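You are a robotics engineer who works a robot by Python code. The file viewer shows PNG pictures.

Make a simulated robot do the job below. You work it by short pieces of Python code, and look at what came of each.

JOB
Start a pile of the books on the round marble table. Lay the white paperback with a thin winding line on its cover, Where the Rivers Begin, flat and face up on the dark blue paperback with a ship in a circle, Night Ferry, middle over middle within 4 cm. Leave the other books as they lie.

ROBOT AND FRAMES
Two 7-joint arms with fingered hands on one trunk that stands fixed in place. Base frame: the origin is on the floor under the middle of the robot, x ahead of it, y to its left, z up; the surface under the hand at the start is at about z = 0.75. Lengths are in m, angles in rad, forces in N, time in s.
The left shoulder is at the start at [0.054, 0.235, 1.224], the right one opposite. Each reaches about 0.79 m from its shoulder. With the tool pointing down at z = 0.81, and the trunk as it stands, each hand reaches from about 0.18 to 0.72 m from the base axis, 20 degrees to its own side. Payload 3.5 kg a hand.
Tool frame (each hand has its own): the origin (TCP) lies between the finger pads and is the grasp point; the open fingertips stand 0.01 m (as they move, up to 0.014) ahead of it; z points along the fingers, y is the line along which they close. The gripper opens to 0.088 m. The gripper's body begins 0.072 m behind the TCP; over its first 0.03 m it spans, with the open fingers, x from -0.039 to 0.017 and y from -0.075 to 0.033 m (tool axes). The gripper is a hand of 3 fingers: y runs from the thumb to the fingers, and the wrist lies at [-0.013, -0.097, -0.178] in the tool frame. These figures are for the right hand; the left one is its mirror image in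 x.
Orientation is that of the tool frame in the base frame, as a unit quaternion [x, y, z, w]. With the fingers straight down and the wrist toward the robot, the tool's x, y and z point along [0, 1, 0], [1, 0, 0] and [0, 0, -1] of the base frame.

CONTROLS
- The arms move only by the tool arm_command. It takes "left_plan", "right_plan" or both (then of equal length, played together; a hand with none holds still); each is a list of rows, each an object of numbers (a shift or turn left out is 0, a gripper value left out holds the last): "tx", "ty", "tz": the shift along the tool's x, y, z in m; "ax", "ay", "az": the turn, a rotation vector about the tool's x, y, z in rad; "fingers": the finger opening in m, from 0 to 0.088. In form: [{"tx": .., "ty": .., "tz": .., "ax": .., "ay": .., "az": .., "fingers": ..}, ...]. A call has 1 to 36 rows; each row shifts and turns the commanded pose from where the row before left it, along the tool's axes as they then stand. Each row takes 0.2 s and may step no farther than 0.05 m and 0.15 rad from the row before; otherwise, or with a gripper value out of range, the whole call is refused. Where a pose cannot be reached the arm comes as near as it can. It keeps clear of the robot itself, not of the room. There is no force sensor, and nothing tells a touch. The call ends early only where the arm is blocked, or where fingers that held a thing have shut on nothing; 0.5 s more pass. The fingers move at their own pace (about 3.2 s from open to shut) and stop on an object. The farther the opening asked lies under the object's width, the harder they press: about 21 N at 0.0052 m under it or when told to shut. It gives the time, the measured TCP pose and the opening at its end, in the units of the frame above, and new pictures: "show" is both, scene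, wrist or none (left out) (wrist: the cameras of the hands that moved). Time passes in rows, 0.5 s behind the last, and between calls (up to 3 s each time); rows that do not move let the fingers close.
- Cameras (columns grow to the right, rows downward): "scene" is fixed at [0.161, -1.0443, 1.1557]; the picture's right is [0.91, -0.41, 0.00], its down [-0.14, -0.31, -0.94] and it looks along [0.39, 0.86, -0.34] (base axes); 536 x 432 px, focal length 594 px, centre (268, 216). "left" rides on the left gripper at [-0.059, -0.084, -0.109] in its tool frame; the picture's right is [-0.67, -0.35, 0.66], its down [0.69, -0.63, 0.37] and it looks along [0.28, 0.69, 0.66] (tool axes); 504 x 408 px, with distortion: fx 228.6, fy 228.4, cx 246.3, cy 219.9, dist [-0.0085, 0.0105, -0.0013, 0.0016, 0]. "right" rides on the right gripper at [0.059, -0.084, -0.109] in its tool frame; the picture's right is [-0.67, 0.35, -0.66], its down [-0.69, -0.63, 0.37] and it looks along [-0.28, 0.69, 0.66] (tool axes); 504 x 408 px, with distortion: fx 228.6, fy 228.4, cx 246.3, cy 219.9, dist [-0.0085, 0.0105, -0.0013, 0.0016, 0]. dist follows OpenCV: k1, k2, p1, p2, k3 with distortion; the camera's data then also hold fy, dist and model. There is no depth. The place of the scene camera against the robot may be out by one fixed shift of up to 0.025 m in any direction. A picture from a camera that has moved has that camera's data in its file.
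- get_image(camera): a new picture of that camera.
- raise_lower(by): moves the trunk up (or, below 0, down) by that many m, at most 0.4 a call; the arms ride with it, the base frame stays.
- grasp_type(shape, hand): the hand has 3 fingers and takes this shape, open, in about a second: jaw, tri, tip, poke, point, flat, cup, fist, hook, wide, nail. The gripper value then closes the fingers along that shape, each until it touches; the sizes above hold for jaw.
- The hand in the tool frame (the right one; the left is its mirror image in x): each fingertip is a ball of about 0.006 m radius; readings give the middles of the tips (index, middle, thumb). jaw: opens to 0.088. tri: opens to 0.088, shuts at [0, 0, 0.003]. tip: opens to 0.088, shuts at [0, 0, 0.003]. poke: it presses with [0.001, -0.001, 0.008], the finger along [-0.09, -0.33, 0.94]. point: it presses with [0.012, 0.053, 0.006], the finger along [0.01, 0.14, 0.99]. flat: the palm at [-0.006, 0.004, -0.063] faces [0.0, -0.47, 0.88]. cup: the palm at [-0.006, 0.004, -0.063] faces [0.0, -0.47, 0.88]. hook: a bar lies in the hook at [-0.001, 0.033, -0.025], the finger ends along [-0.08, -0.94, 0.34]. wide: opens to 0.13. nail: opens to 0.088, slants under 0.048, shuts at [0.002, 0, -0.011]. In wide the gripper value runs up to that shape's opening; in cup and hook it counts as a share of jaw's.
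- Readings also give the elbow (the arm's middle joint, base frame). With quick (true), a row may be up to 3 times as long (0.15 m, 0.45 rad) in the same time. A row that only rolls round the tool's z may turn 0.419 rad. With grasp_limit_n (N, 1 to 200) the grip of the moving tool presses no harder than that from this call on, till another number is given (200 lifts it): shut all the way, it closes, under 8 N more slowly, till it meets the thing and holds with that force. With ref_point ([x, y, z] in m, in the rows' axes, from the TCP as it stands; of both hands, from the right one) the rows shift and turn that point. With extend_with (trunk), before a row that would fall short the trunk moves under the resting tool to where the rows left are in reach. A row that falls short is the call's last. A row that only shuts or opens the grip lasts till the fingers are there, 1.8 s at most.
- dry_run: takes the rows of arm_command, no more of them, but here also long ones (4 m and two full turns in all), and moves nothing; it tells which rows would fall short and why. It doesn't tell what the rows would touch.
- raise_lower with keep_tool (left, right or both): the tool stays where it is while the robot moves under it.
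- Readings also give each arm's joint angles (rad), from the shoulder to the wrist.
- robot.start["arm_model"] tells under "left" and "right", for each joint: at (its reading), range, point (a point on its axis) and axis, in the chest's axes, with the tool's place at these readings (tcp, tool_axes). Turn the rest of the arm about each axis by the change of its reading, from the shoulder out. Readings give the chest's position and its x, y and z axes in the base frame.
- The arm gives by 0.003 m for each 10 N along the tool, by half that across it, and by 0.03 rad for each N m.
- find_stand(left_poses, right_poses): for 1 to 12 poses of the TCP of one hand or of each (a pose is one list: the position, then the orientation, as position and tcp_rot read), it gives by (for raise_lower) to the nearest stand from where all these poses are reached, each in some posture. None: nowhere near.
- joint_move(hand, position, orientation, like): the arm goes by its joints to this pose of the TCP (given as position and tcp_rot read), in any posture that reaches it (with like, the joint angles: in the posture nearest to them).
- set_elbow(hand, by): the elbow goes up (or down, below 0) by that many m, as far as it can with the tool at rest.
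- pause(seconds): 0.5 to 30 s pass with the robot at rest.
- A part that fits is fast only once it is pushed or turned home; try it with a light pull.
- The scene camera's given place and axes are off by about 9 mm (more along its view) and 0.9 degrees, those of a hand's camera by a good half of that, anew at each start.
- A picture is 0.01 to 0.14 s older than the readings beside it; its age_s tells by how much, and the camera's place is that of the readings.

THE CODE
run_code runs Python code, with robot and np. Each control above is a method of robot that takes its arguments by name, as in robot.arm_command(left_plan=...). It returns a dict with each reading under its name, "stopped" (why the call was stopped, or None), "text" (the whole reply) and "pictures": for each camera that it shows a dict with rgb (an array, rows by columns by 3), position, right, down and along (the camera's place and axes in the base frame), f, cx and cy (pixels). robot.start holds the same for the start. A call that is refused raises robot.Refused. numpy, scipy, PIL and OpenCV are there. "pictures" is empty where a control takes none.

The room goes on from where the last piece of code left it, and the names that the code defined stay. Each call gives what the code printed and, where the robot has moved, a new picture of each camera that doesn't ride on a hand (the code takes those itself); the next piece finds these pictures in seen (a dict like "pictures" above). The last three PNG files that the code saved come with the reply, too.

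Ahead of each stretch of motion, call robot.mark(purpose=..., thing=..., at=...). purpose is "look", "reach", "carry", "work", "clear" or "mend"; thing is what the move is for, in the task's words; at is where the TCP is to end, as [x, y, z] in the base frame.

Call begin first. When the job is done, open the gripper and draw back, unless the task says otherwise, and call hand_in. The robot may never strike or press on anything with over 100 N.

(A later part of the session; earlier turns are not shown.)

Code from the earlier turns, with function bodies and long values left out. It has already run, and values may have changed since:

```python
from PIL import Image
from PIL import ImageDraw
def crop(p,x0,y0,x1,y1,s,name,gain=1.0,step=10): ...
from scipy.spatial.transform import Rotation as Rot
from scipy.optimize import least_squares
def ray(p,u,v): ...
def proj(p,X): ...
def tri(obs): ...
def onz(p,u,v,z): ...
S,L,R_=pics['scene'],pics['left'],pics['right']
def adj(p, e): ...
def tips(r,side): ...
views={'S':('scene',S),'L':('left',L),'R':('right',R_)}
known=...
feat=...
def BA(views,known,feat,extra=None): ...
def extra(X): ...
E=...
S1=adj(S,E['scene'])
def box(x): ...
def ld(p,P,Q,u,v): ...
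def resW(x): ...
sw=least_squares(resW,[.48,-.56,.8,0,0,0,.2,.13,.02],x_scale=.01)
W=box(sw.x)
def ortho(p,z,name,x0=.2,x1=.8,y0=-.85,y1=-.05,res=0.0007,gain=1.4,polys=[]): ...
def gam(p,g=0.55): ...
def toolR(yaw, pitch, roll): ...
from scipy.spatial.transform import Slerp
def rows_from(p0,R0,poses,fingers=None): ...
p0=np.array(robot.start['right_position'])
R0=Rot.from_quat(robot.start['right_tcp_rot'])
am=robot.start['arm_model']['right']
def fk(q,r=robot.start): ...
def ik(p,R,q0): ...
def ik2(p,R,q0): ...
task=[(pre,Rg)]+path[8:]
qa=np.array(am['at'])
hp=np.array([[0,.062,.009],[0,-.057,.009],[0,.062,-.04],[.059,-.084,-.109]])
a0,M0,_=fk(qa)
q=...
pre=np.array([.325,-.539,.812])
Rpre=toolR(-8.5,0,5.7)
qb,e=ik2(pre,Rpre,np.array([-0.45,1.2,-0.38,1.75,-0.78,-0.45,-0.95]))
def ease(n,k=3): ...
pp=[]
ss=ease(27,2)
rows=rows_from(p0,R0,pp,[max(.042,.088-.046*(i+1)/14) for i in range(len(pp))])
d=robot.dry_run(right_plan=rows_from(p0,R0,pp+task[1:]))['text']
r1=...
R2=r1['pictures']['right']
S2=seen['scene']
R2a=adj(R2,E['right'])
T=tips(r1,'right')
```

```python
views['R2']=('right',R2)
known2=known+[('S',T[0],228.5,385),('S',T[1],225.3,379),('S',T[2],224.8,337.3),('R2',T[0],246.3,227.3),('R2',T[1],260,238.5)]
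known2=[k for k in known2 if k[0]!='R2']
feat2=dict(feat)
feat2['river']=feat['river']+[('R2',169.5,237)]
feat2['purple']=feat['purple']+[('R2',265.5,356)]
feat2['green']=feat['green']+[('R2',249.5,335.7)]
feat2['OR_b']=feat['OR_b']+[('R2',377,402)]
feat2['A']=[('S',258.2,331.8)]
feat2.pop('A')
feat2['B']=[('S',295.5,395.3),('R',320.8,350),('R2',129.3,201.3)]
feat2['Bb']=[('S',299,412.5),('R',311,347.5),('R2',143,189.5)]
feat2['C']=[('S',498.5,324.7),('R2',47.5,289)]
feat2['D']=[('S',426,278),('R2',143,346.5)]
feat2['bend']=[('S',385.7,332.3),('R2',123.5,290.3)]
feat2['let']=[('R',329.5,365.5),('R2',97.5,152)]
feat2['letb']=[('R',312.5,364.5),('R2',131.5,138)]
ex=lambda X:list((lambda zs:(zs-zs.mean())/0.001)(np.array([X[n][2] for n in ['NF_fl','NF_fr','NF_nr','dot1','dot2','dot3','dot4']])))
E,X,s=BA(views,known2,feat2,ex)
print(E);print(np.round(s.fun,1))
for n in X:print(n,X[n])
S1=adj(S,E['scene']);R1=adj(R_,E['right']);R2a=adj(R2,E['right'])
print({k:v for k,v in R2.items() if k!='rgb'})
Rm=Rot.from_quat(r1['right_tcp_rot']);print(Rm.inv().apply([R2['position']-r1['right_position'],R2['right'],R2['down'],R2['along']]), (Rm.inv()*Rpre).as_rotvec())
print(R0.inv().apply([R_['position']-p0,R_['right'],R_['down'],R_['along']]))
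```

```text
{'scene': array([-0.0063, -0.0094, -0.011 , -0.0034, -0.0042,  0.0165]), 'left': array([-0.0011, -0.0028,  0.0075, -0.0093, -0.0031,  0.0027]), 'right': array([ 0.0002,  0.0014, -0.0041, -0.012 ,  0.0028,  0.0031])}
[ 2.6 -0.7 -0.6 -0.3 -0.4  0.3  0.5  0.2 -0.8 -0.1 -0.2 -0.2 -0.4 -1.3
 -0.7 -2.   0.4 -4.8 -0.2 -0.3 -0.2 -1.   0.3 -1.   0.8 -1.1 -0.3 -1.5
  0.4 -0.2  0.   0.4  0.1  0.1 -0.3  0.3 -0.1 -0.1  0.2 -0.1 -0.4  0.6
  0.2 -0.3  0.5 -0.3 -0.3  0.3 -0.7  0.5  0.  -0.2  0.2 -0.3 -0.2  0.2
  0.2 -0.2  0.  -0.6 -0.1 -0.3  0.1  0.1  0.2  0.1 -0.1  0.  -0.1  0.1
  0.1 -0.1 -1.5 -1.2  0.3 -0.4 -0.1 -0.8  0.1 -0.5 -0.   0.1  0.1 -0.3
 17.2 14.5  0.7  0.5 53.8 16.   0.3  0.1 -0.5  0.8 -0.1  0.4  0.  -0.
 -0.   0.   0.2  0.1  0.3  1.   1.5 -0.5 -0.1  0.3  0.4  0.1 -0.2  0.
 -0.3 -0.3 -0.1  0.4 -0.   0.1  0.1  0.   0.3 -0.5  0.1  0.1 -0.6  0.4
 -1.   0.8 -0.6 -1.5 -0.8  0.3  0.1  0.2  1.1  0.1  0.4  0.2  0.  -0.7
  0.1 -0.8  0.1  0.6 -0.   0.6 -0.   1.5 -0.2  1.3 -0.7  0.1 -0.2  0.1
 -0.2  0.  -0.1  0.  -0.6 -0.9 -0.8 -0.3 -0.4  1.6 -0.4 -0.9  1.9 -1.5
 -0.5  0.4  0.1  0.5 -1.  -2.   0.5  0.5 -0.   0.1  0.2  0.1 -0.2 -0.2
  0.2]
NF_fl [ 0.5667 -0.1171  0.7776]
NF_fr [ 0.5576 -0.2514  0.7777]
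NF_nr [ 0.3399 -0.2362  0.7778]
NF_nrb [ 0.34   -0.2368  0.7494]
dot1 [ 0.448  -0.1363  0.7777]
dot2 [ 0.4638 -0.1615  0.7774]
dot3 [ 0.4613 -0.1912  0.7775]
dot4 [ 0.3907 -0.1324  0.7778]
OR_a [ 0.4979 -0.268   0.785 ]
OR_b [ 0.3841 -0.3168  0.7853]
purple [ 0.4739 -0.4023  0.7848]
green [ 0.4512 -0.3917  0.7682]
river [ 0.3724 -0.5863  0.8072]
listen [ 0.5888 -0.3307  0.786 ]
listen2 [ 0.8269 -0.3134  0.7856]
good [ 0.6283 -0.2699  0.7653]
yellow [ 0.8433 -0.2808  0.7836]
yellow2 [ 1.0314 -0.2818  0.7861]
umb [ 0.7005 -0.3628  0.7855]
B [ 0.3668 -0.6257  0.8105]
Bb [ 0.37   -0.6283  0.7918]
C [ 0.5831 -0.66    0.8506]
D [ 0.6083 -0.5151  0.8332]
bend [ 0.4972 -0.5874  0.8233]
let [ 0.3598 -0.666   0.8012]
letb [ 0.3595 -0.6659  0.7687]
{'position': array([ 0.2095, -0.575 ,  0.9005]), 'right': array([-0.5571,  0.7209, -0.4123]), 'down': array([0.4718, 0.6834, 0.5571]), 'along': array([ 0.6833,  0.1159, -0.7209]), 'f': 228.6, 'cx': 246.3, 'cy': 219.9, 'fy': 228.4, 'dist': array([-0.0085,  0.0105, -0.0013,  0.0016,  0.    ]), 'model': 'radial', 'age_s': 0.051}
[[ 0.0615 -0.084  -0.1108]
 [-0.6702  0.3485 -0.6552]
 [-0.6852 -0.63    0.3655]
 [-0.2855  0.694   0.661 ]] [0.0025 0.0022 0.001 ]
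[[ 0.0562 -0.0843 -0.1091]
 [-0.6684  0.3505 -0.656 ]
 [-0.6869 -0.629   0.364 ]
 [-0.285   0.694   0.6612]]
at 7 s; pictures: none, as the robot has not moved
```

```python
feat2['green']=feat['green']
mount={'right':np.array([.059,-.084,-.109]),'left':np.array([-.059,-.084,-.109])}
hv={'L':('left',L,robot.start),'R':('right',R_,robot.start),'R2':('right',R2,r1)}
tipobs=[('R','S',2,97.5,205.5),('R','S',1,183,196.5),('R','S',0,179.5,193),('L','S',2,223.7,76.5),('L','S',0,280.3,73.3),('L','S',1,277,73.5),
('R','R',0,256.5,208),('R','R',1,267.5,220),('R','R',2,203,334.5),('L','L',0,237.5,216),('L','L',1,227,229),
('R2','S',0,228.5,385),('R2','S',1,225.3,379),('R2','S',2,224.8,337.3),('R2','R2',0,246.3,227.3),('R2','R2',1,260,238.5)]
boxobs=[('S','A',258.2,331.8)]+[(v,k,a,b) for k in ['B','Bb','C','D'] for v,a,b in feat2[k]]+[('S','Cb',500,341.5)]
lineobs=[('R','A','B',285,311),('R','B','C',346.5,281),('S','A','D',371,295.7),('S','C','D',461,299.5),('R2','A','D',239,316),('R2','A','D',202.5,328.3),('R2','A','B',219.5,282),('R2','Ab','Bb',242.5,280)]
f3={k:v for k,v in feat2.items() if k not in ['B','Bb','C','D']}
def BA2():
    names=list(f3);hk=list(hv);nh=len(hk)
    def unpack(x):
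        E={c:x[6*i:6*i+6] for i,c in enumerate(['scene','left','right'])}
        H={k:x[18+6*i:24+6*i] for i,k in enumerate(hk)}
        bx=x[18+6*nh:27+6*nh];XX=dict(zip(names,x[27+6*nh:].reshape(-1,3)))
        V={'S':adj(S,E['scene'])};TT={};HP={}
        for k,(side,p,r) in hv.items():
            dR=Rot.from_rotvec(H[k][3:]);Rh=dR*Rot.from_quat(r[side+'_tcp_rot']);ph=np.array(r[side+'_position'])+H[k][:3]
            q=dict(p);q['position']=ph+Rh.apply(mount[side])
            for a in ['right','down','along']:q[a]=dR.apply(np.array(p[a]))
            V[k]=adj(q,E[side]);TT[k]=ph+Rh.apply(r[side+'_fingertips']);HP[k]=(ph,Rh,q['position']-p['position'])
        return E,H,bx,XX,V,TT,HP
    def res(x):
        E,H,bx,XX,V,TT,HP=unpack(x);r=[]
        for h,v,i,a,b in tipobs:r+=list((proj(V[v],TT[h][i])[0]-[a,b])/(.8 if v=='S' else 1.5))
        b_=box(bx)
        for v,k,a,b in boxobs:r+=list((proj(V[v],b_[k])[0]-[a,b])/.8)
        for v,k,l,a,b in lineobs:r.append(ld(V[v],b_[k],b_[l],a,b)/.6)
        for n in names:
            for v,a,b in f3[n]:r+=list((proj(V[v],XX[n])[0]-[a,b])/0.7)
        r+=list(E['scene']/[.01,.01,.014,.01,.01,.01])
        for c in ['left','right']:r+=list(E[c]/[.003,.003,.004,.006,.006,.006])
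        for k in hk:r+=list(H[k]/[.002,.002,.002,.003,.003,.003])+list(HP[k][2]/.002)
        return np.array(r+ex(XX))
    x0=np.r_[np.zeros(18+6*nh),sw.x,np.array([X[n] for n in names]).ravel()]
    s=least_squares(res,x0,loss='soft_l1',x_scale=.01)
    return s,unpack(s.x)
s,(E,H,bx,XX,V,TT,HP)=BA2()
print(s.fun.round(1));print(E,H);print(bx,Rot.from_rotvec(bx[3:6]).as_euler('ZYX',degrees=True))
W=box(bx)
for k in W:print(k,W[k])
for k in ['NF_fl','NF_fr','NF_nr','NF_nrb','let','letb','OR_b']:print(k,XX[k])
ph,Rh,_=HP['R2']
def intool(p,u,v,ph,Rh,x=0):
    o,d=ray(p,u,v);o=Rh.inv().apply(o-ph);d=Rh.inv().apply(d);return o+d*(x-o[0])/d[0]
for n,u,v,x in [('idx tip',228.5,385,.005),('dip',218.5,396.3,.012),('pip',198.5,404,.015),('mcp',160.5,400,.015),('th ip',207.5,334.5,.007),('th mcp',178,336,0),('th belly',168,361,0),('th base',150,367.5,0)]:print(n,intool(V['S'],u,v,ph,Rh,x))
for z in [.748,.768]:print(z,'bg bottom',onz(V['R2'],147,161,z),onz(V['R2'],201,229,z),'top',onz(V['R2'],124,159,z),onz(V['R2'],155,197,z),onz(V['S'],320,408,z))
print('long',onz(V['R2'],100,202,.786),onz(V['R2'],114,215,.786),onz(V['S'],356,392,.786),onz(V['S'],376,412,.786))
```

```text
[ 1.7 -0.6 -1.1 -0.1 -0.9  0.6  0.6  0.  -0.7  0.1 -0.  -0.   0.3  0.1
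  0.1 -0.7  1.4 -2.4 -0.4 -0.  -0.4 -0.8  0.1  0.1  0.7 -0.1 -0.7 -1.3
 -0.1 -0.1 -1.1  0.4  0.7  0.5 -0.5 -0.  -0.2 -1.5 -1.5  0.3  0.1  0.1
  1.   0.1  0.4 -0.3 -0.3 -0.4  1.7 -1.   0.6 -0.1 -1.2  1.2  0.2 -0.5
 -0.1 -0.8 -0.3  1.   1.3  0.1 -1.  -0.1  0.5 -0.1 -0.   0.3 -0.1  0.2
 -0.2  0.3 -0.  -0.1  0.1 -0.1 -0.4  0.4  0.2 -0.3  0.5 -0.3 -0.3  0.3
 -0.7  0.3  0.  -0.3  0.1 -0.2 -0.2  0.1  0.2 -0.3 -0.1 -0.5  0.  -0.4
 -0.   0.1  0.2 -0.  -0.1  0.1 -0.   0.   0.  -0.  -1.  -0.6  0.1 -0.2
 -0.3 -0.4  0.2 -0.1 -0.2  0.3  0.   0.1  0.2 -0.2 -0.2  0.3  0.3  0.
 -0.6  0.8 -0.1  0.3  0.  -0.  -0.   0.   0.2  0.2  0.4  1.   1.6 -0.7
 -0.1  0.3  0.4  0.1 -0.2  0.1 -0.3 -0.3 -0.1  0.2 -0.   0.1  0.1  0.
  0.5 -0.6  0.2  0.2 -0.5  0.2 -0.   1.4 -0.2  1.2 -0.6  0.1 -0.2  0.1
  0.1 -0.   0.  -0.  -0.8 -0.8 -0.3 -0.1 -0.2  1.5 -0.9 -1.3  2.1 -0.9
 -0.4  0.4  0.5  0.4 -0.5 -1.9  0.1  0.5  0.2  0.1 -0.3  0.2  0.7  0.2
 -0.6 -0.2 -0.9 -0.1 -1.   0.   0.5 -0.5 -0.7  0.   0.4 -0.1 -0.1 -0.3
  0.6 -0.  -0.5  0.5  0.9  0.8  0.4  0.1  0.1  0.   0.1 -0.2 -0.2  0.1]
{'scene': array([-0.0084, -0.0075, -0.0044, -0.0007, -0.0018,  0.0152]), 'left': array([-0.0028, -0.004 ,  0.0085, -0.0056, -0.0023,  0.0024]), 'right': array([ 0.0015,  0.0012, -0.0021, -0.0113,  0.0004,  0.0032])} {'L': array([ 0.0004,  0.0001, -0.0007,  0.0007,  0.0021,  0.0006]), 'R': array([-0.0002, -0.002 ,  0.0001,  0.0016, -0.0016, -0.0022]), 'R2': array([-0.0003, -0.0005,  0.0012, -0.0001, -0.0016,  0.0016])}
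[ 0.4875 -0.5684  0.823  -0.1198 -0.1674 -0.1623  0.2211  0.1453  0.0195] [ -8.7919 -10.0854  -6.1161]
A [ 0.3923 -0.4806  0.796 ]
B [ 0.3676 -0.623   0.8112]
C [ 0.5827 -0.6562  0.85  ]
D [ 0.6075 -0.5139  0.8347]
Ab [ 0.3954 -0.4832  0.7769]
Bb [ 0.3706 -0.6255  0.7922]
Cb [ 0.5858 -0.6588  0.8309]
Db [ 0.6105 -0.5164  0.8156]
NF_fl [ 0.5672 -0.1178  0.7789]
NF_fr [ 0.5579 -0.2513  0.7789]
NF_nr [ 0.3415 -0.2361  0.7788]
NF_nrb [ 0.3417 -0.2365  0.7503]
let [ 0.3602 -0.6623  0.802 ]
letb [ 0.36   -0.6624  0.7698]
OR_b [ 0.3856 -0.3164  0.7853]
idx tip [0.005  0.0264 0.0029]
dip [ 0.012   0.033  -0.0096]
pip [ 0.015   0.0355 -0.0312]
mcp [ 0.015   0.023  -0.0686]
th ip [ 0.007  -0.0354 -0.0155]
th mcp [ 0.     -0.0356 -0.0443]
th belly [ 0.     -0.0101 -0.0565]
th base [ 0.     -0.0064 -0.0749]
0.748 bg bottom [ 0.3943 -0.6549  0.748 ] [ 0.4175 -0.5696  0.748 ] top [ 0.4173 -0.6787  0.748 ] [ 0.4308 -0.6313  0.748 ] [ 0.4203 -0.5792  0.748 ]
0.768 bg bottom [ 0.3704 -0.6442  0.768 ] [ 0.3906 -0.5699  0.768 ] top [ 0.3905 -0.6649  0.768 ] [ 0.4023 -0.6236  0.768 ] [ 0.4074 -0.6014  0.768 ]
long [ 0.4489 -0.6648  0.786 ] [ 0.4504 -0.6461  0.786 ] [ 0.4414 -0.6153  0.786 ] [ 0.4419 -0.6503  0.786 ]
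at 7 s; pictures: none, as the robot has not moved
```

```python
Rb=Rot.from_rotvec(bx[3:6]);O=(W['Ab']+W['Bb'])/2
tipc=np.array([-.001,.0266,.003])
def pose_at(s,n,pitch):
    R=toolR(-8.8,pitch,6.1);return O+Rb.apply([s,0,n])-R.apply(tipc),R
cur=(ph.copy(),Rh)
def interp(a,b,ss):
    sl=Slerp([0,1],Rot.concatenate([a[1],b[1]]))
    return [(a[0]+(np.array(b[0])-a[0])*s,sl(min(s,1))) for s in ss]
g0=pose_at(-.008,-.0095,0);print(cur[0],g0[0],g0[0]+g0[1].apply(tipc))
pp=interp(cur,g0,ease(5,2))
robot.mark(purpose='reach',thing='white paperback Where the Rivers Begin',at=g0[0].tolist())
r2=robot.arm_command(right_plan=rows_from(*cur,pp),show='both');cur=pp[-1]
def brief(r):print({k:r[k] for k in ['stopped','time','right_position','right_tcp_rot','right_finger_gap','right_fingertips','right_joint angles']})
brief(r2)
def handcam(r,p=None,R=None):
    q=dict(r['pictures']['right']);Rr=Rot.from_quat(r['right_tcp_rot'])
    if p is not None:
        q['position']=p+R.apply(mount['right'])
        for a in ['right','down','along']:q[a]=(R*Rr.inv()).apply(np.array(q[a]))
    return adj(q,E['right'])
def overlay(pic,cam,b,x0,y0,x1,y1,s,name,pts=[]):
    crop(gam(pic,.7),x0,y0,x1,y1,s,name,1.1);im=Image.open(name);d=ImageDraw.Draw(im)
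    f=lambda P:tuple((proj(cam,P)[0]-[x0,y0]+.5)*s)
    if b:
        for k,l in [('A','B'),('B','C'),('C','D'),('D','A'),('Ab','Bb'),('Bb','Cb'),('B','Bb'),('A','Ab')]:d.line([f(b[k]),f(b[l])],fill='lime')
    for P in pts:
        u,v=f(P);d.ellipse([u-2,v-2,u+2,v+2],fill='red')
    im.save(name)
Tt=cur[0]+cur[1].apply(r2['right_fingertips'])
overlay(r2['pictures']['right'],handcam(r2,*cur),W,30,130,350,390,3,'a.png',Tt)
overlay(r2['pictures']['scene'],V['S'],W,140,290,380,432,5,'b.png',Tt)
```

```text
[ 0.3263 -0.5394  0.8117] [ 0.374  -0.5521  0.8004] [ 0.3767 -0.5544  0.7738]
{'stopped': None, 'time': 8.0, 'right_position': [0.37, -0.551, 0.8024], 'right_tcp_rot': [0.49, -0.511, 0.561, -0.429], 'right_finger_gap': 0.0405, 'right_fingertips': [[0.0048, 0.0266, 0.003], [-0.0097, 0.0259, 0.0035], [0.0001, -0.0271, 0.0027]], 'right_joint angles': [-0.003, 1.407, -0.927, 1.658, -0.648, -0.609, -0.712]}
at 8 s; pictures: scene, a.png, b.png
```

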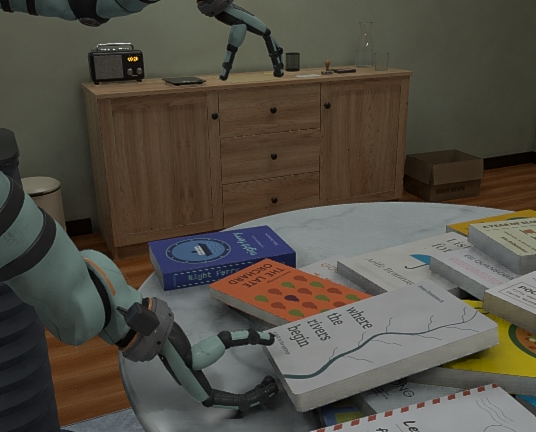

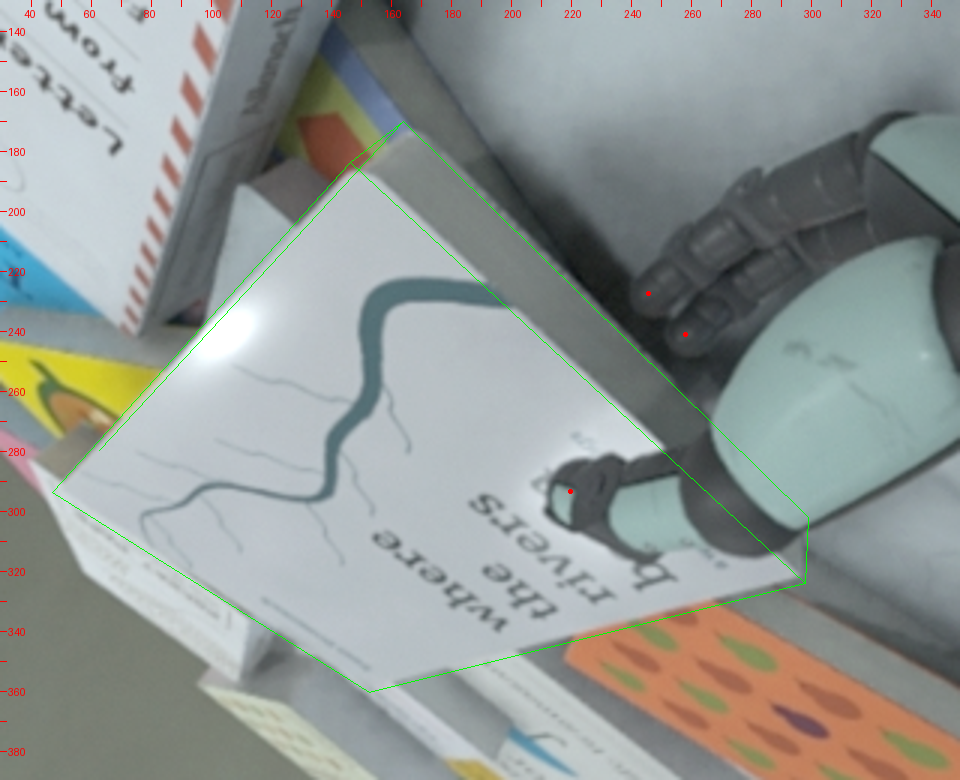

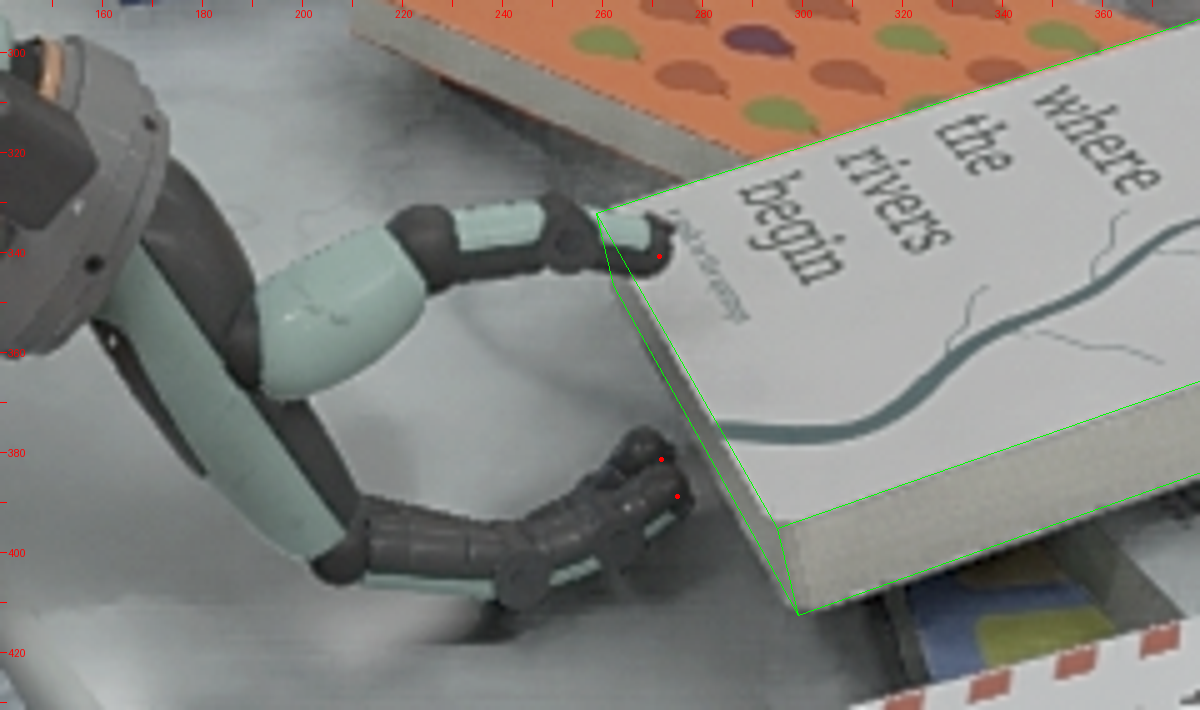

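```python
pp=[pose_at(-.006,-.0092,-4),pose_at(.002,-.0095,-6),pose_at(.014,-.0095,-6),pose_at(.027,-.009,-5),pose_at(.037,-.0085,-4),pose_at(.042,-.008,-3)]
robot.mark(purpose='reach',thing='white paperback Where the Rivers Begin',at=pp[-1][0].tolist())
r3=robot.arm_command(right_plan=rows_from(*cur,pp),show='both');cur=pp[-1]
brief(r3);print(cur[0],cur[1].as_quat())
Tt=cur[0]+cur[1].apply(r3['right_fingertips'])
overlay(r3['pictures']['right'],handcam(r3,*cur),W,30,100,380,408,3,'a.png',Tt)
overlay(r3['pictures']['scene'],V['S'],W,180,260,520,432,4,'b.png',Tt)
```

```text
{'stopped': None, 'time': 9.6, 'right_position': [0.4214, -0.5599, 0.809], 'right_tcp_rot': [0.501, -0.526, 0.546, -0.416], 'right_finger_gap': 0.0419, 'right_fingertips': [[0.0051, 0.0272, 0.0032], [-0.0083, 0.0265, 0.0031], [0.0005, -0.0279, 0.0031]], 'right_joint angles': [0.199, 1.414, -1.023, 1.588, -0.407, -0.49, -0.935]}
[ 0.4238 -0.5597  0.8107] [ 0.5007 -0.5249  0.5457 -0.4195]
at 10 s; pictures: scene, a.png, b.png
```

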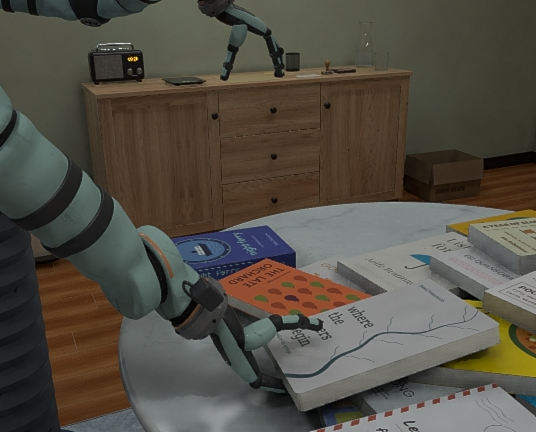

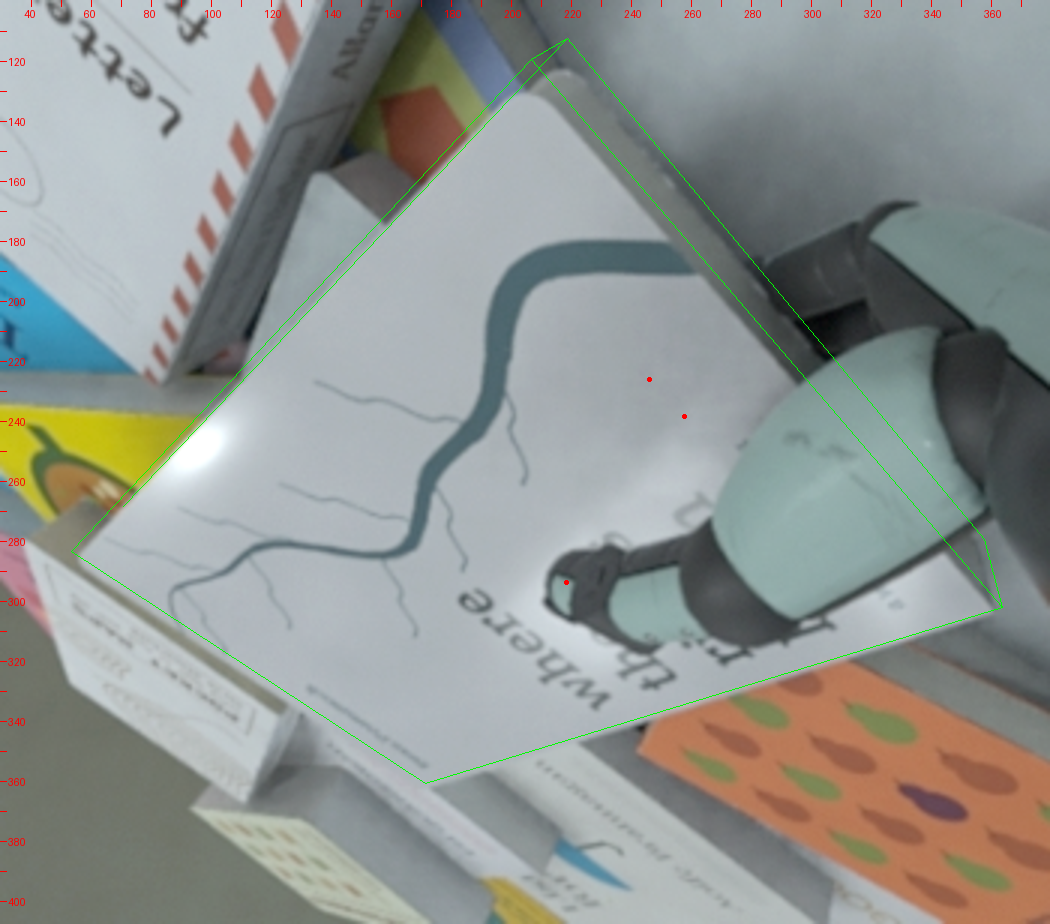

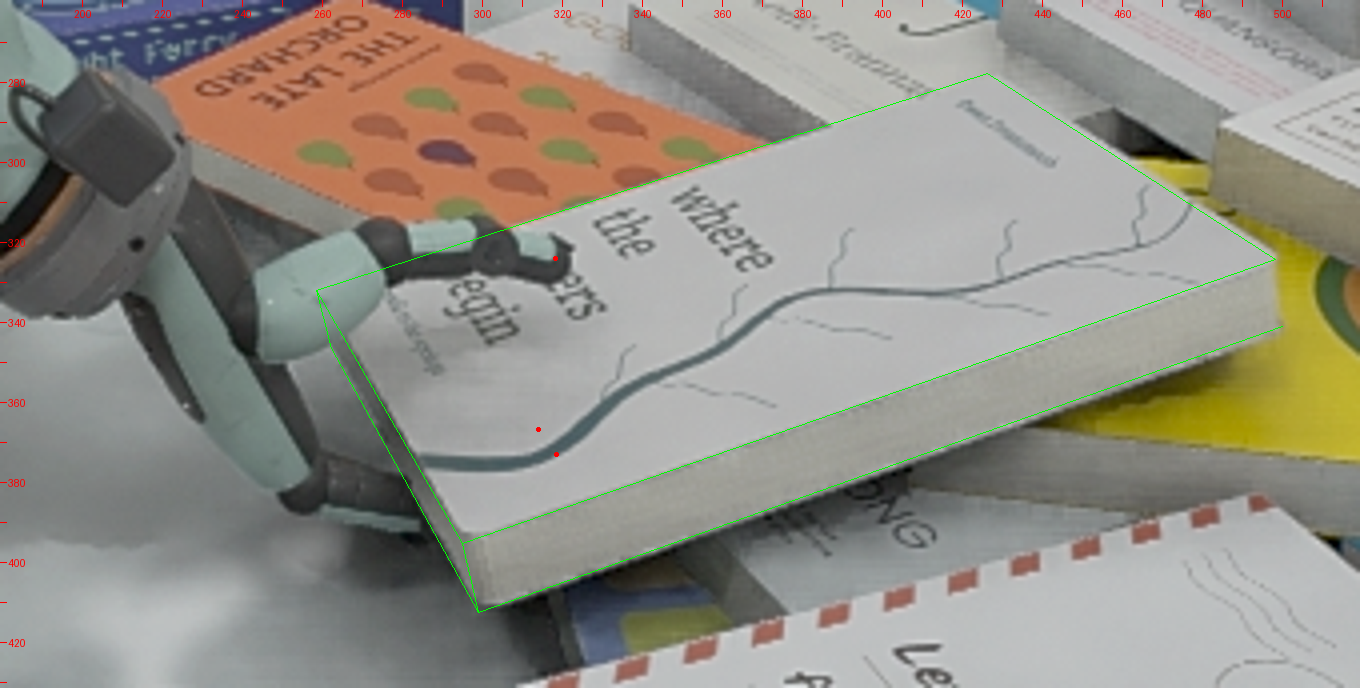

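```python
g1=(cur[0]+[0,0,.002],toolR(-8.8,8,6.1))
pp=interp(cur,g1,[.1,.4,.75,1,1,1,1])
robot.mark(purpose='reach',thing='white paperback Where the Rivers Begin',at=g1[0].tolist())
r4=robot.arm_command(right_plan=rows_from(*cur,pp,0.0),show='both');cur=pp[-1];brief(r4)
overlay(r4['pictures']['scene'],V['S'],W,180,240,520,432,4,'a.png')
if r4['stopped'] is None and .012<r4['right_finger_gap']<.026:
    g2=(cur[0]+[-.003,0,.025],toolR(-8.8,11,5))
    pp=interp(cur,g2,ease(5,2))
    robot.mark(purpose='carry',thing='white paperback Where the Rivers Begin',at=g2[0].tolist())
    r5=robot.arm_command(right_plan=rows_from(*cur,pp),show='both');cur=pp[-1];brief(r5)
    overlay(r5['pictures']['scene'],V['S'],W,180,220,520,432,4,'b.png')
    overlay(r5['pictures']['right'],handcam(r5,*cur),None,30,100,380,408,3,'c.png')
```

```text
{'stopped': None, 'time': 11.5, 'right_position': [0.4212, -0.5599, 0.8122], 'right_tcp_rot': [0.453, -0.476, 0.599, -0.458], 'right_finger_gap': 0.0208, 'right_fingertips': [[0.0051, 0.0272, 0.0032], [-0.0088, 0.023, 0.0035], [-0.0003, -0.0084, 0.0028]], 'right_joint angles': [0.035, 1.276, -0.817, 1.504, -0.81, -0.569, -0.667]}
{'stopped': None, 'time': 13.0, 'right_position': [0.4194, -0.5596, 0.8365], 'right_tcp_rot': [0.434, -0.465, 0.608, -0.476], 'right_finger_gap': 0.0186, 'right_fingertips': [[0.0043, 0.0226, 0.003], [-0.0103, 0.0224, 0.0019], [0.0019, -0.0049, 0.0025]], 'right_joint angles': [0.007, 1.33, -0.805, 1.569, -0.848, -0.63, -0.565]}
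at 13 s; pictures: scene, a.png, b.png, c.png
```

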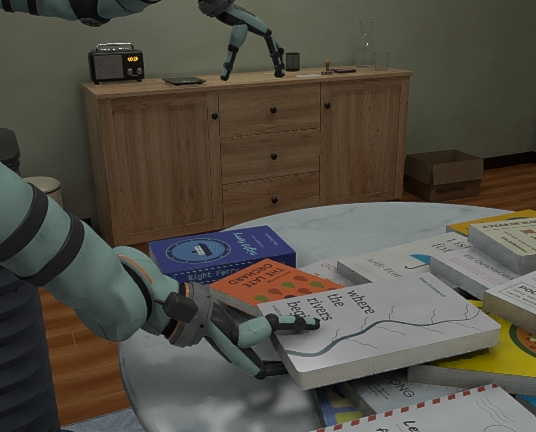

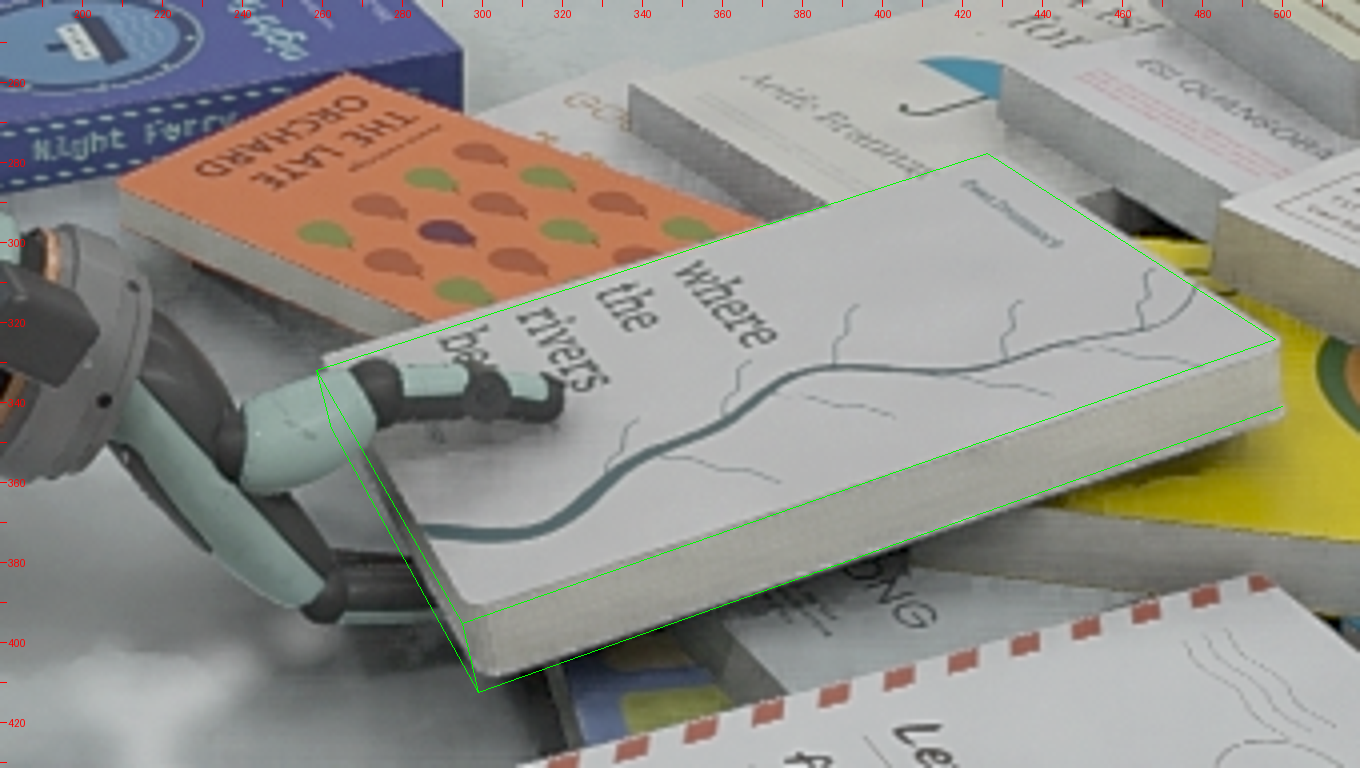

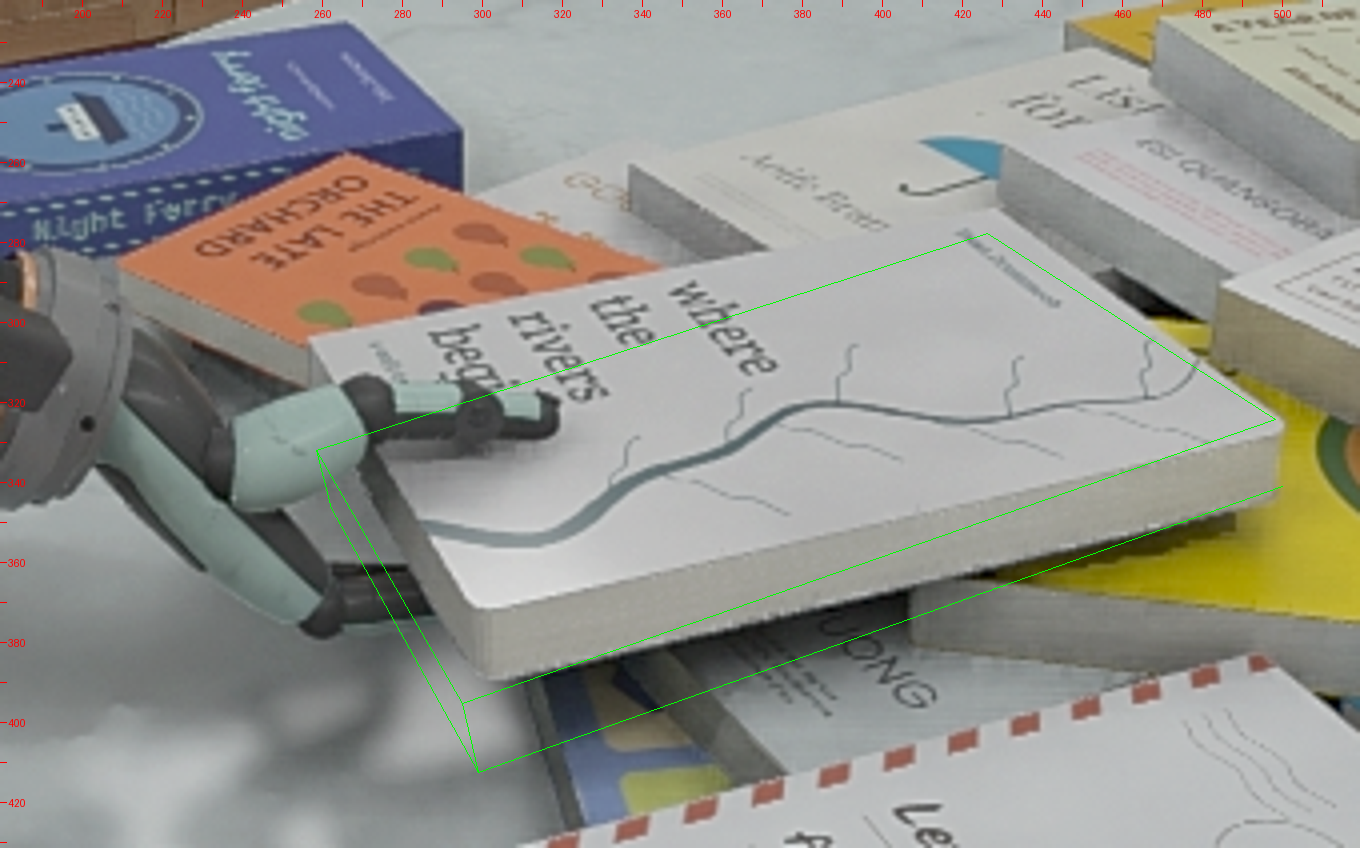

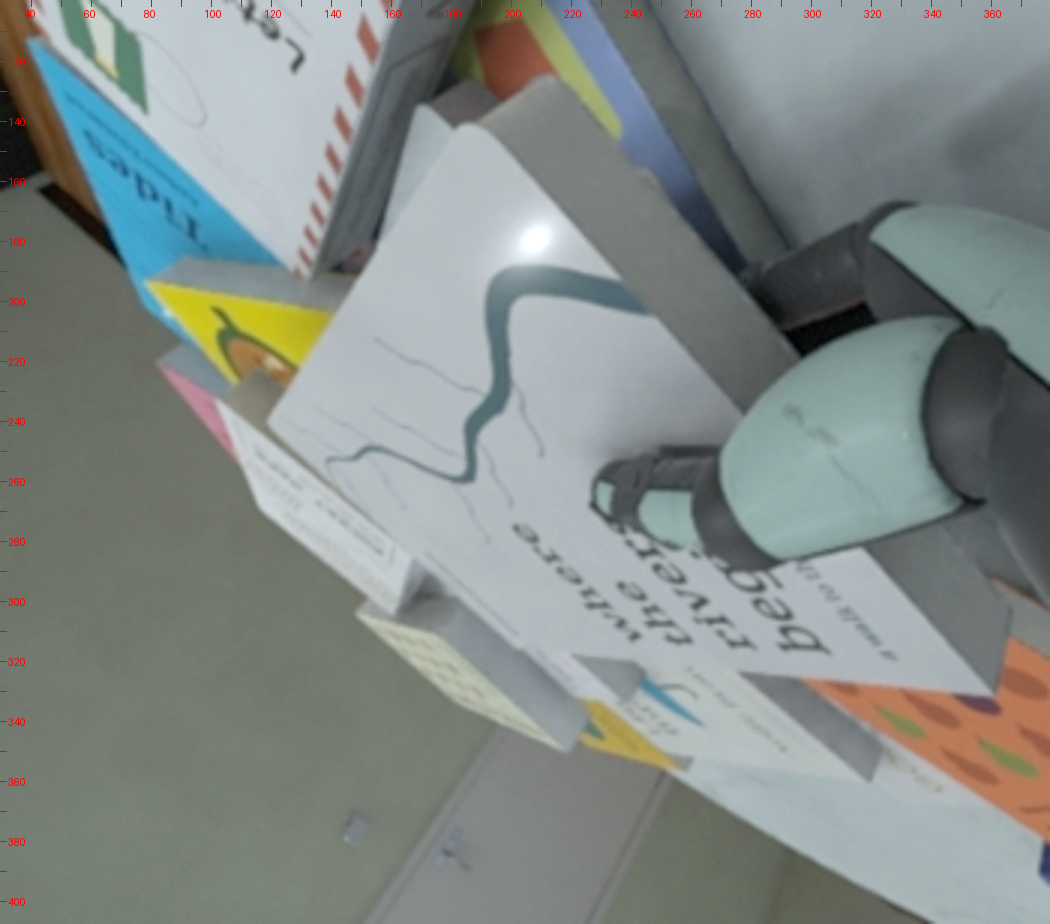

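```python
dims=bx[6:9]
def fitbook(obs,x0,lines=[]):
    def f(x):
        b=box(np.r_[x,dims]);r=[]
        for cam,k,u,v in obs:r+=list(proj(cam,b[k])[0]-[u,v])
        for cam,k,l,u,v in lines:r.append(ld(cam,b[k],b[l],u,v))
        return np.array(r)
    s=least_squares(f,x0[:6],x_scale=.01,loss='soft_l1');print('res',s.fun.round(1));return np.r_[s.x,dims]
def report(b,cur):
    Rb=Rot.from_rotvec(b[3:6]);print('book',b[:3],Rb.as_euler('ZYX',degrees=True))
    B=box(b)
    print('near top mid in tool',cur[1].inv().apply((B['A']+B['B'])/2-cur[0]),'rel ypr',((cur[1]*toolR(0,0,0).inv()).inv()*Rb).as_euler('ZYX',degrees=True))
    print({k:B[k] for k in ['Ab','Bb','Cb','Db']})
c5=handcam(r5,*cur)
so=[(V['S'],'A',256.3,303.5),(V['S'],'B',297.5,372),(V['S'],'C',501.5,325.5),(V['S'],'D',426,270),(V['S'],'Bb',300,390.5)]
ho=[(c5,'A',360,331),(c5,'B',185,137.5),(c5,'C',118,240),(c5,'Bb',210.5,121),(c5,'Ab',366.5,302)]
b5=fitbook(so+ho,bx);report(b5,cur)
report(fitbook(ho,bx),cur)
print(cur[0],(Rot.from_quat(r5['right_tcp_rot'])*toolR(0,0,0).inv()).as_euler('ZYX',degrees=True))
```

```text
res [ 0.8  0.1  2.2 -0.5  0.2 -0.3  0.5  0.7  0.5 -1.4  0.9 -0.1  0.5 -0.6
 -0.   0.2  0.  -0.6  0.   1. ]
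book [ 0.4911 -0.5667  0.8397] [-7.6424 -2.1426 -1.2657]
near top mid in tool [-0.0011 -0.0056 -0.0396] rel ypr [1.9438 8.7192 4.0154]
{'Ab': array([ 0.392 , -0.4806,  0.8145]), 'Bb': array([ 0.3725, -0.6245,  0.8177]), 'Cb': array([ 0.5916, -0.6539,  0.8259]), 'Db': array([ 0.611 , -0.51  ,  0.8227])}
res [ 0.4 -0.5  0.2  0.1  0.  -0.  -0.3 -0.1 -0.4  0.7]
book [ 0.4914 -0.5668  0.8394] [-7.7272 -2.0077 -1.4463]
near top mid in tool [-0.0012 -0.0055 -0.0393] rel ypr [1.8711 8.8613 3.8206]
{'Ab': array([ 0.3923, -0.4806,  0.8142]), 'Bb': array([ 0.3727, -0.6245,  0.8179]), 'Cb': array([ 0.5917, -0.6542,  0.8256]), 'Db': array([ 0.6113, -0.5103,  0.822 ])}
[ 0.4208 -0.5597  0.8377] [ -8.9177 -11.0404  -4.9679]
at 13 s; pictures: none, as the robot has not moved
```

```python
g3=(cur[0]+[-.008,.002,.04],toolR(-8.8,16,4))
pp=interp(cur,g3,ease(7,2))
print(robot.dry_run(right_plan=rows_from(*cur,pp+[([.37,-.40,.885],toolR(-7,16,3)),([.335,-.169,.84],toolR(-5,16,3)),([.335,-.169,.797],toolR(-5,12,3)),([.27,-.165,.79],toolR(-5,0,0))]))['text'])
robot.mark(purpose='carry',thing='white paperback Where the Rivers Begin',at=g3[0].tolist())
r6=robot.arm_command(right_plan=rows_from(*cur,pp),show='both');cur=pp[-1];brief(r6)
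overlay(r6['pictures']['scene'],V['S'],None,180,200,520,432,4,'a.png')
overlay(r6['pictures']['right'],handcam(r6,*cur),None,70,70,420,380,3,'b.png')
```

```text
every row is in reach
right fingertips at the last pose, as now bent (base frame): [[0.272, -0.169, 0.766], [0.272, -0.155, 0.767], [0.271, -0.166, 0.794]]
{'stopped': None, 'time': 14.9, 'right_position': [0.4102, -0.5587, 0.8785], 'right_tcp_rot': [0.407, -0.445, 0.625, -0.496], 'right_finger_gap': 0.019, 'right_fingertips': [[0.0047, 0.0226, 0.0019], [-0.0091, 0.021, 0.002], [0.0003, -0.0049, 0.0023]], 'right_joint angles': [-0.091, 1.4, -0.721, 1.679, -0.871, -0.721, -0.478]}
at 15 s; pictures: scene, a.png, b.png
```

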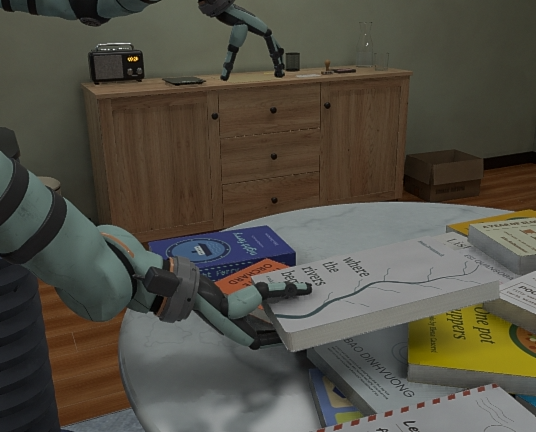

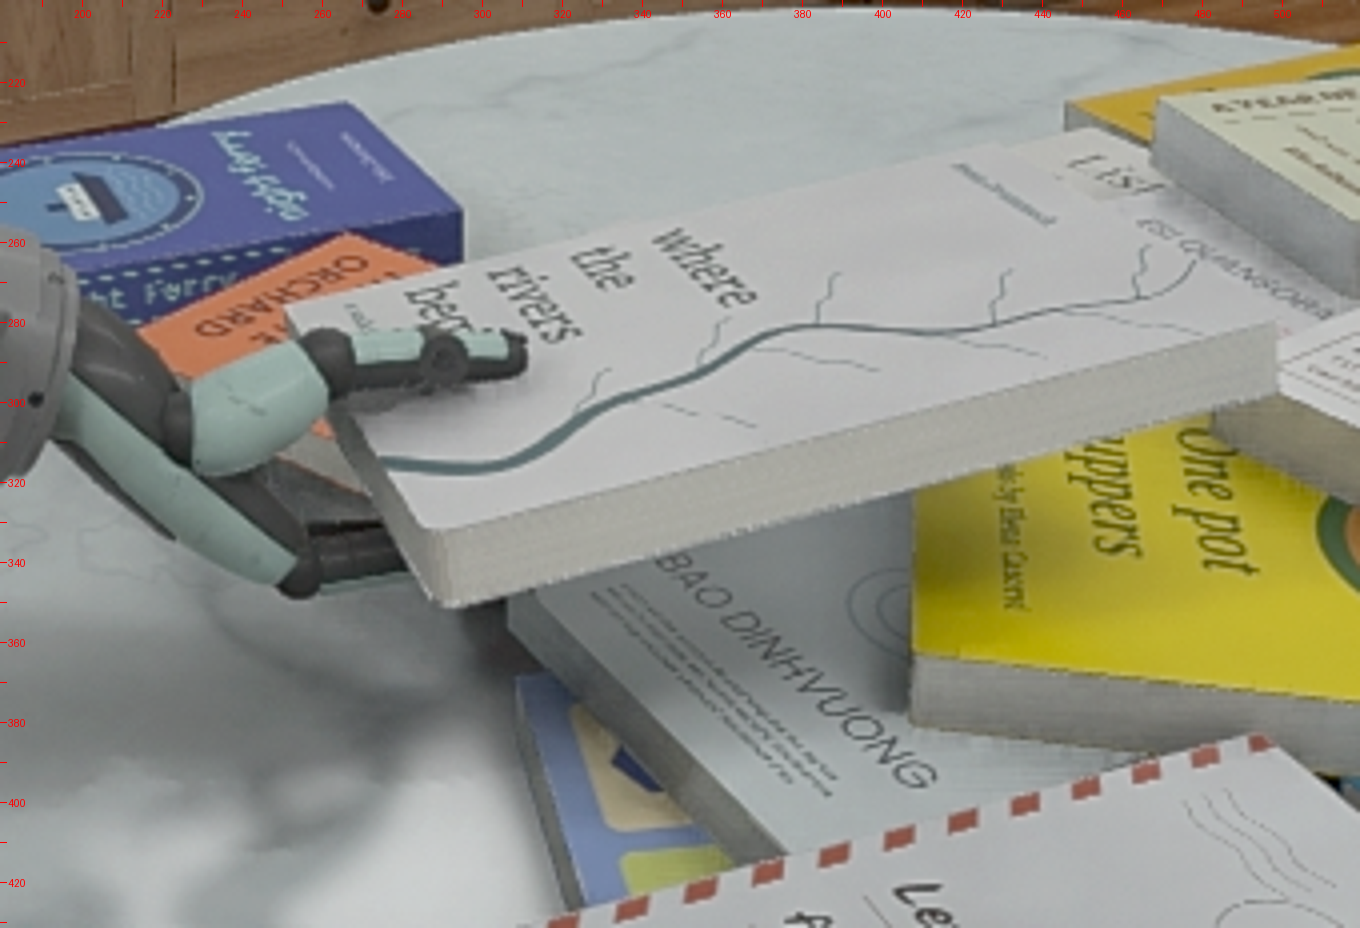

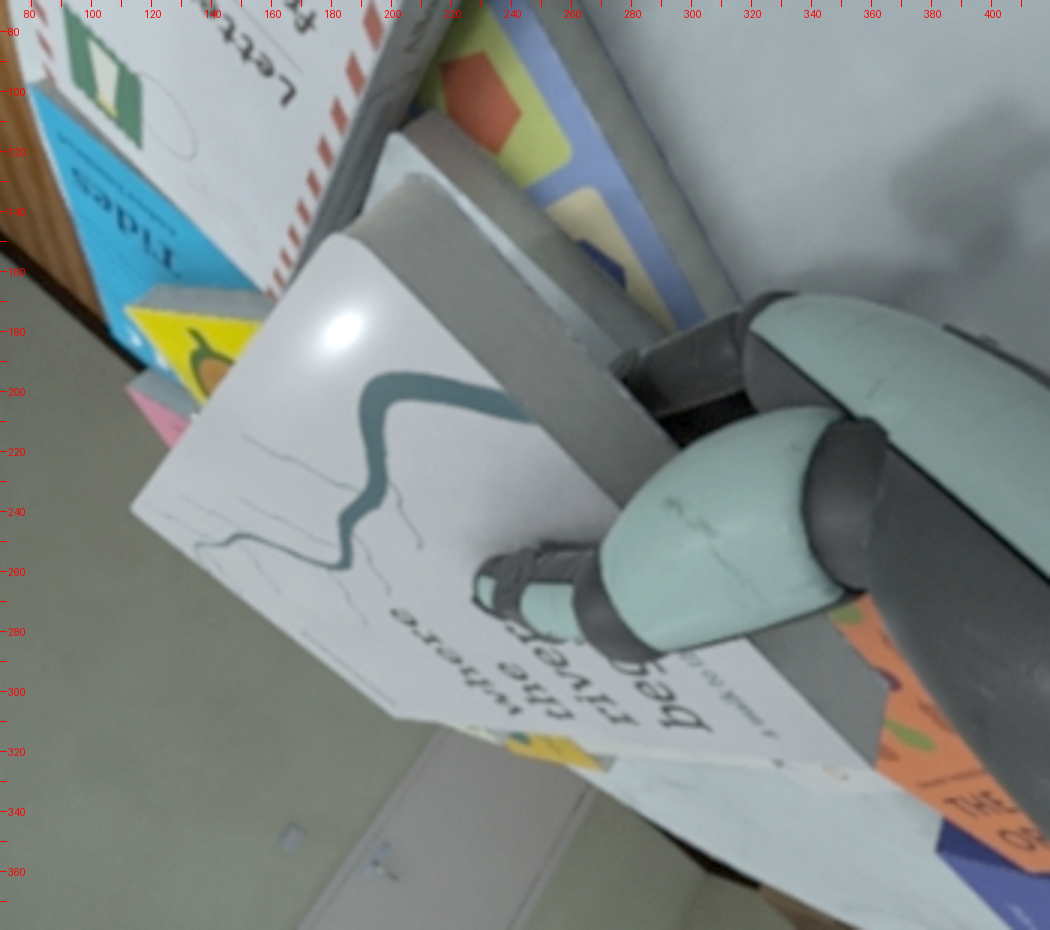

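```python
c6=handcam(r6,*cur)
so=[(V['S'],'A',250.3,275.5),(V['S'],'B',286,332),(V['S'],'Bb',289.5,352),(V['S'],'Cb',500.5,298),(V['S'],'D',425,234.5)]
ho=[(c6,'A',361,326),(c6,'B',182.5,144),(c6,'C',112.5,239),(c6,'Bb',208,124),(c6,'Ab',365.5,298),(c6,'D',201,308.5)]
b6=fitbook(so+ho,b5);report(b6,cur)
rim=[onz(V['R'],u/2,v/2,.745) for u,v in [(100,75),(160,30),(240,15),(330,28),(440,80),(48,330),(70,430),(125,545),(200,650),(290,742),(380,795)]]
rim+=[onz(V['S'],u/2,v/2,.745) for u,v in [(300,550),(258,615),(237,700),(255,790),(500,440),(620,412),(780,403),(950,412)]]
rim+=[onz(V['L'],u/2,v/2,.745) for u,v in [(521,380),(535,480),(590,592),(690,715),(780,790),(560,220)]]
rim=np.array(rim);sc=least_squares(lambda x:np.linalg.norm(rim[:,:2]-x[:2],axis=1)-x[2],[.7,-.5,.43],loss='soft_l1',f_scale=.003);print(sc.x,sc.fun.round(3))
NFc=(XX['NF_fl']+XX['NF_nr'])/2;d=XX['NF_fr']-XX['NF_nr'];NFl=np.linalg.norm(d);NFd=d/NFl;NFd[2]=0;NFyaw=np.degrees(np.arctan2(d[1],d[0]));print(NFc,NFl,NFyaw)
for s in [0,-.025,-.05,-NFl/2,-NFl/2-.04]:print(s,'inside rim by',sc.x[2]-np.linalg.norm((NFc+NFd*s)[:2]-sc.x[:2]))
# book in tool
Rbt=cur[1].inv()*Rot.from_rotvec(b6[3:6]);pbt=cur[1].inv().apply(b6[:3]-cur[0])
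print('tips in book frame',Rbt.inv().apply(np.array(r6['right_fingertips'])-pbt))
def tool_for(center_top,yaw,pitch=0,roll=0):
    Rb=Rot.from_euler('ZYX',[yaw,-pitch,-roll],degrees=True);R=Rb*Rbt.inv();return np.array(center_top)-R.apply(pbt),R
pl=tool_for(NFc-NFd*.052+[0,0,dims[2]],NFyaw);print(pl[0],(pl[1]*toolR(0,0,0).inv()).as_euler('ZYX',degrees=True))
for n,q in [('tip',[0,.022,.01]),('pip',[-.012,.048,-.03]),('mcp',[0,.033,-.07]),('wrist',[-.013,-.097,-.178])]:
    P=pl[0]+pl[1].apply(q);print(n,P,sc.x[2]-np.linalg.norm(P[:2]-sc.x[:2]))
```

```text
res [ 0.7  1.2  0.6  1.1 -0.1 -0.2  0.2 -2.5  1.5  0.6  0.1  0.8  0.4  0.2
 -0.3 -0.2 -0.4 -0.6  0.4  0.7  1.5 -0.2]
book [ 0.4818 -0.566   0.8857] [-9.5827 -6.478  -4.2208]
near top mid in tool [-0.0033 -0.0071 -0.0401] rel ypr [-0.1163  9.5521 -0.3836]
{'Ab': array([ 0.388 , -0.4782,  0.8486]), 'Bb': array([ 0.3627, -0.6209,  0.8592]), 'Cb': array([ 0.5794, -0.6574,  0.8842]), 'Db': array([ 0.6047, -0.5147,  0.8736])}
[ 0.7007 -0.4496  0.4645] [ 0.001  0.002  0.001  0.001 -0.003 -0.001  0.001  0.     0.     0.002
  0.001 -0.002 -0.004 -0.002 -0.001  0.     0.008 -0.    -0.    -0.006
 -0.008 -0.008  0.001  0.003  0.011]
[ 0.4543 -0.1769  0.7789] 0.21698636949543065 -4.011927474094191
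0 inside rim by 0.0970296611216035
-0.025 inside rim by 0.07861983855036297
-0.05 inside rim by 0.05950304593310374
-0.10849318474771533 inside rim by 0.012525792711055417
-0.14849318474771533 inside rim by -0.02104147977493448
tips in book frame [[-0.0642 -0.0078 -0.0223]
 [-0.0644  0.006  -0.0207]
 [-0.0684 -0.0036  0.0049]]
[ 0.3325 -0.1716  0.798 ] [-3.9585 -9.5526  0.3694]
tip [ 0.346  -0.1724  0.778 ] 0.01435475684082721
pip [ 0.3118 -0.1579  0.7458] -0.02167224070687107
mcp [ 0.2691 -0.167   0.7539] -0.05134642781427229
wrist [ 0.1422 -0.1461  0.8642] -0.1711751078883616
at 15 s; pictures: none, as the robot has not moved
```

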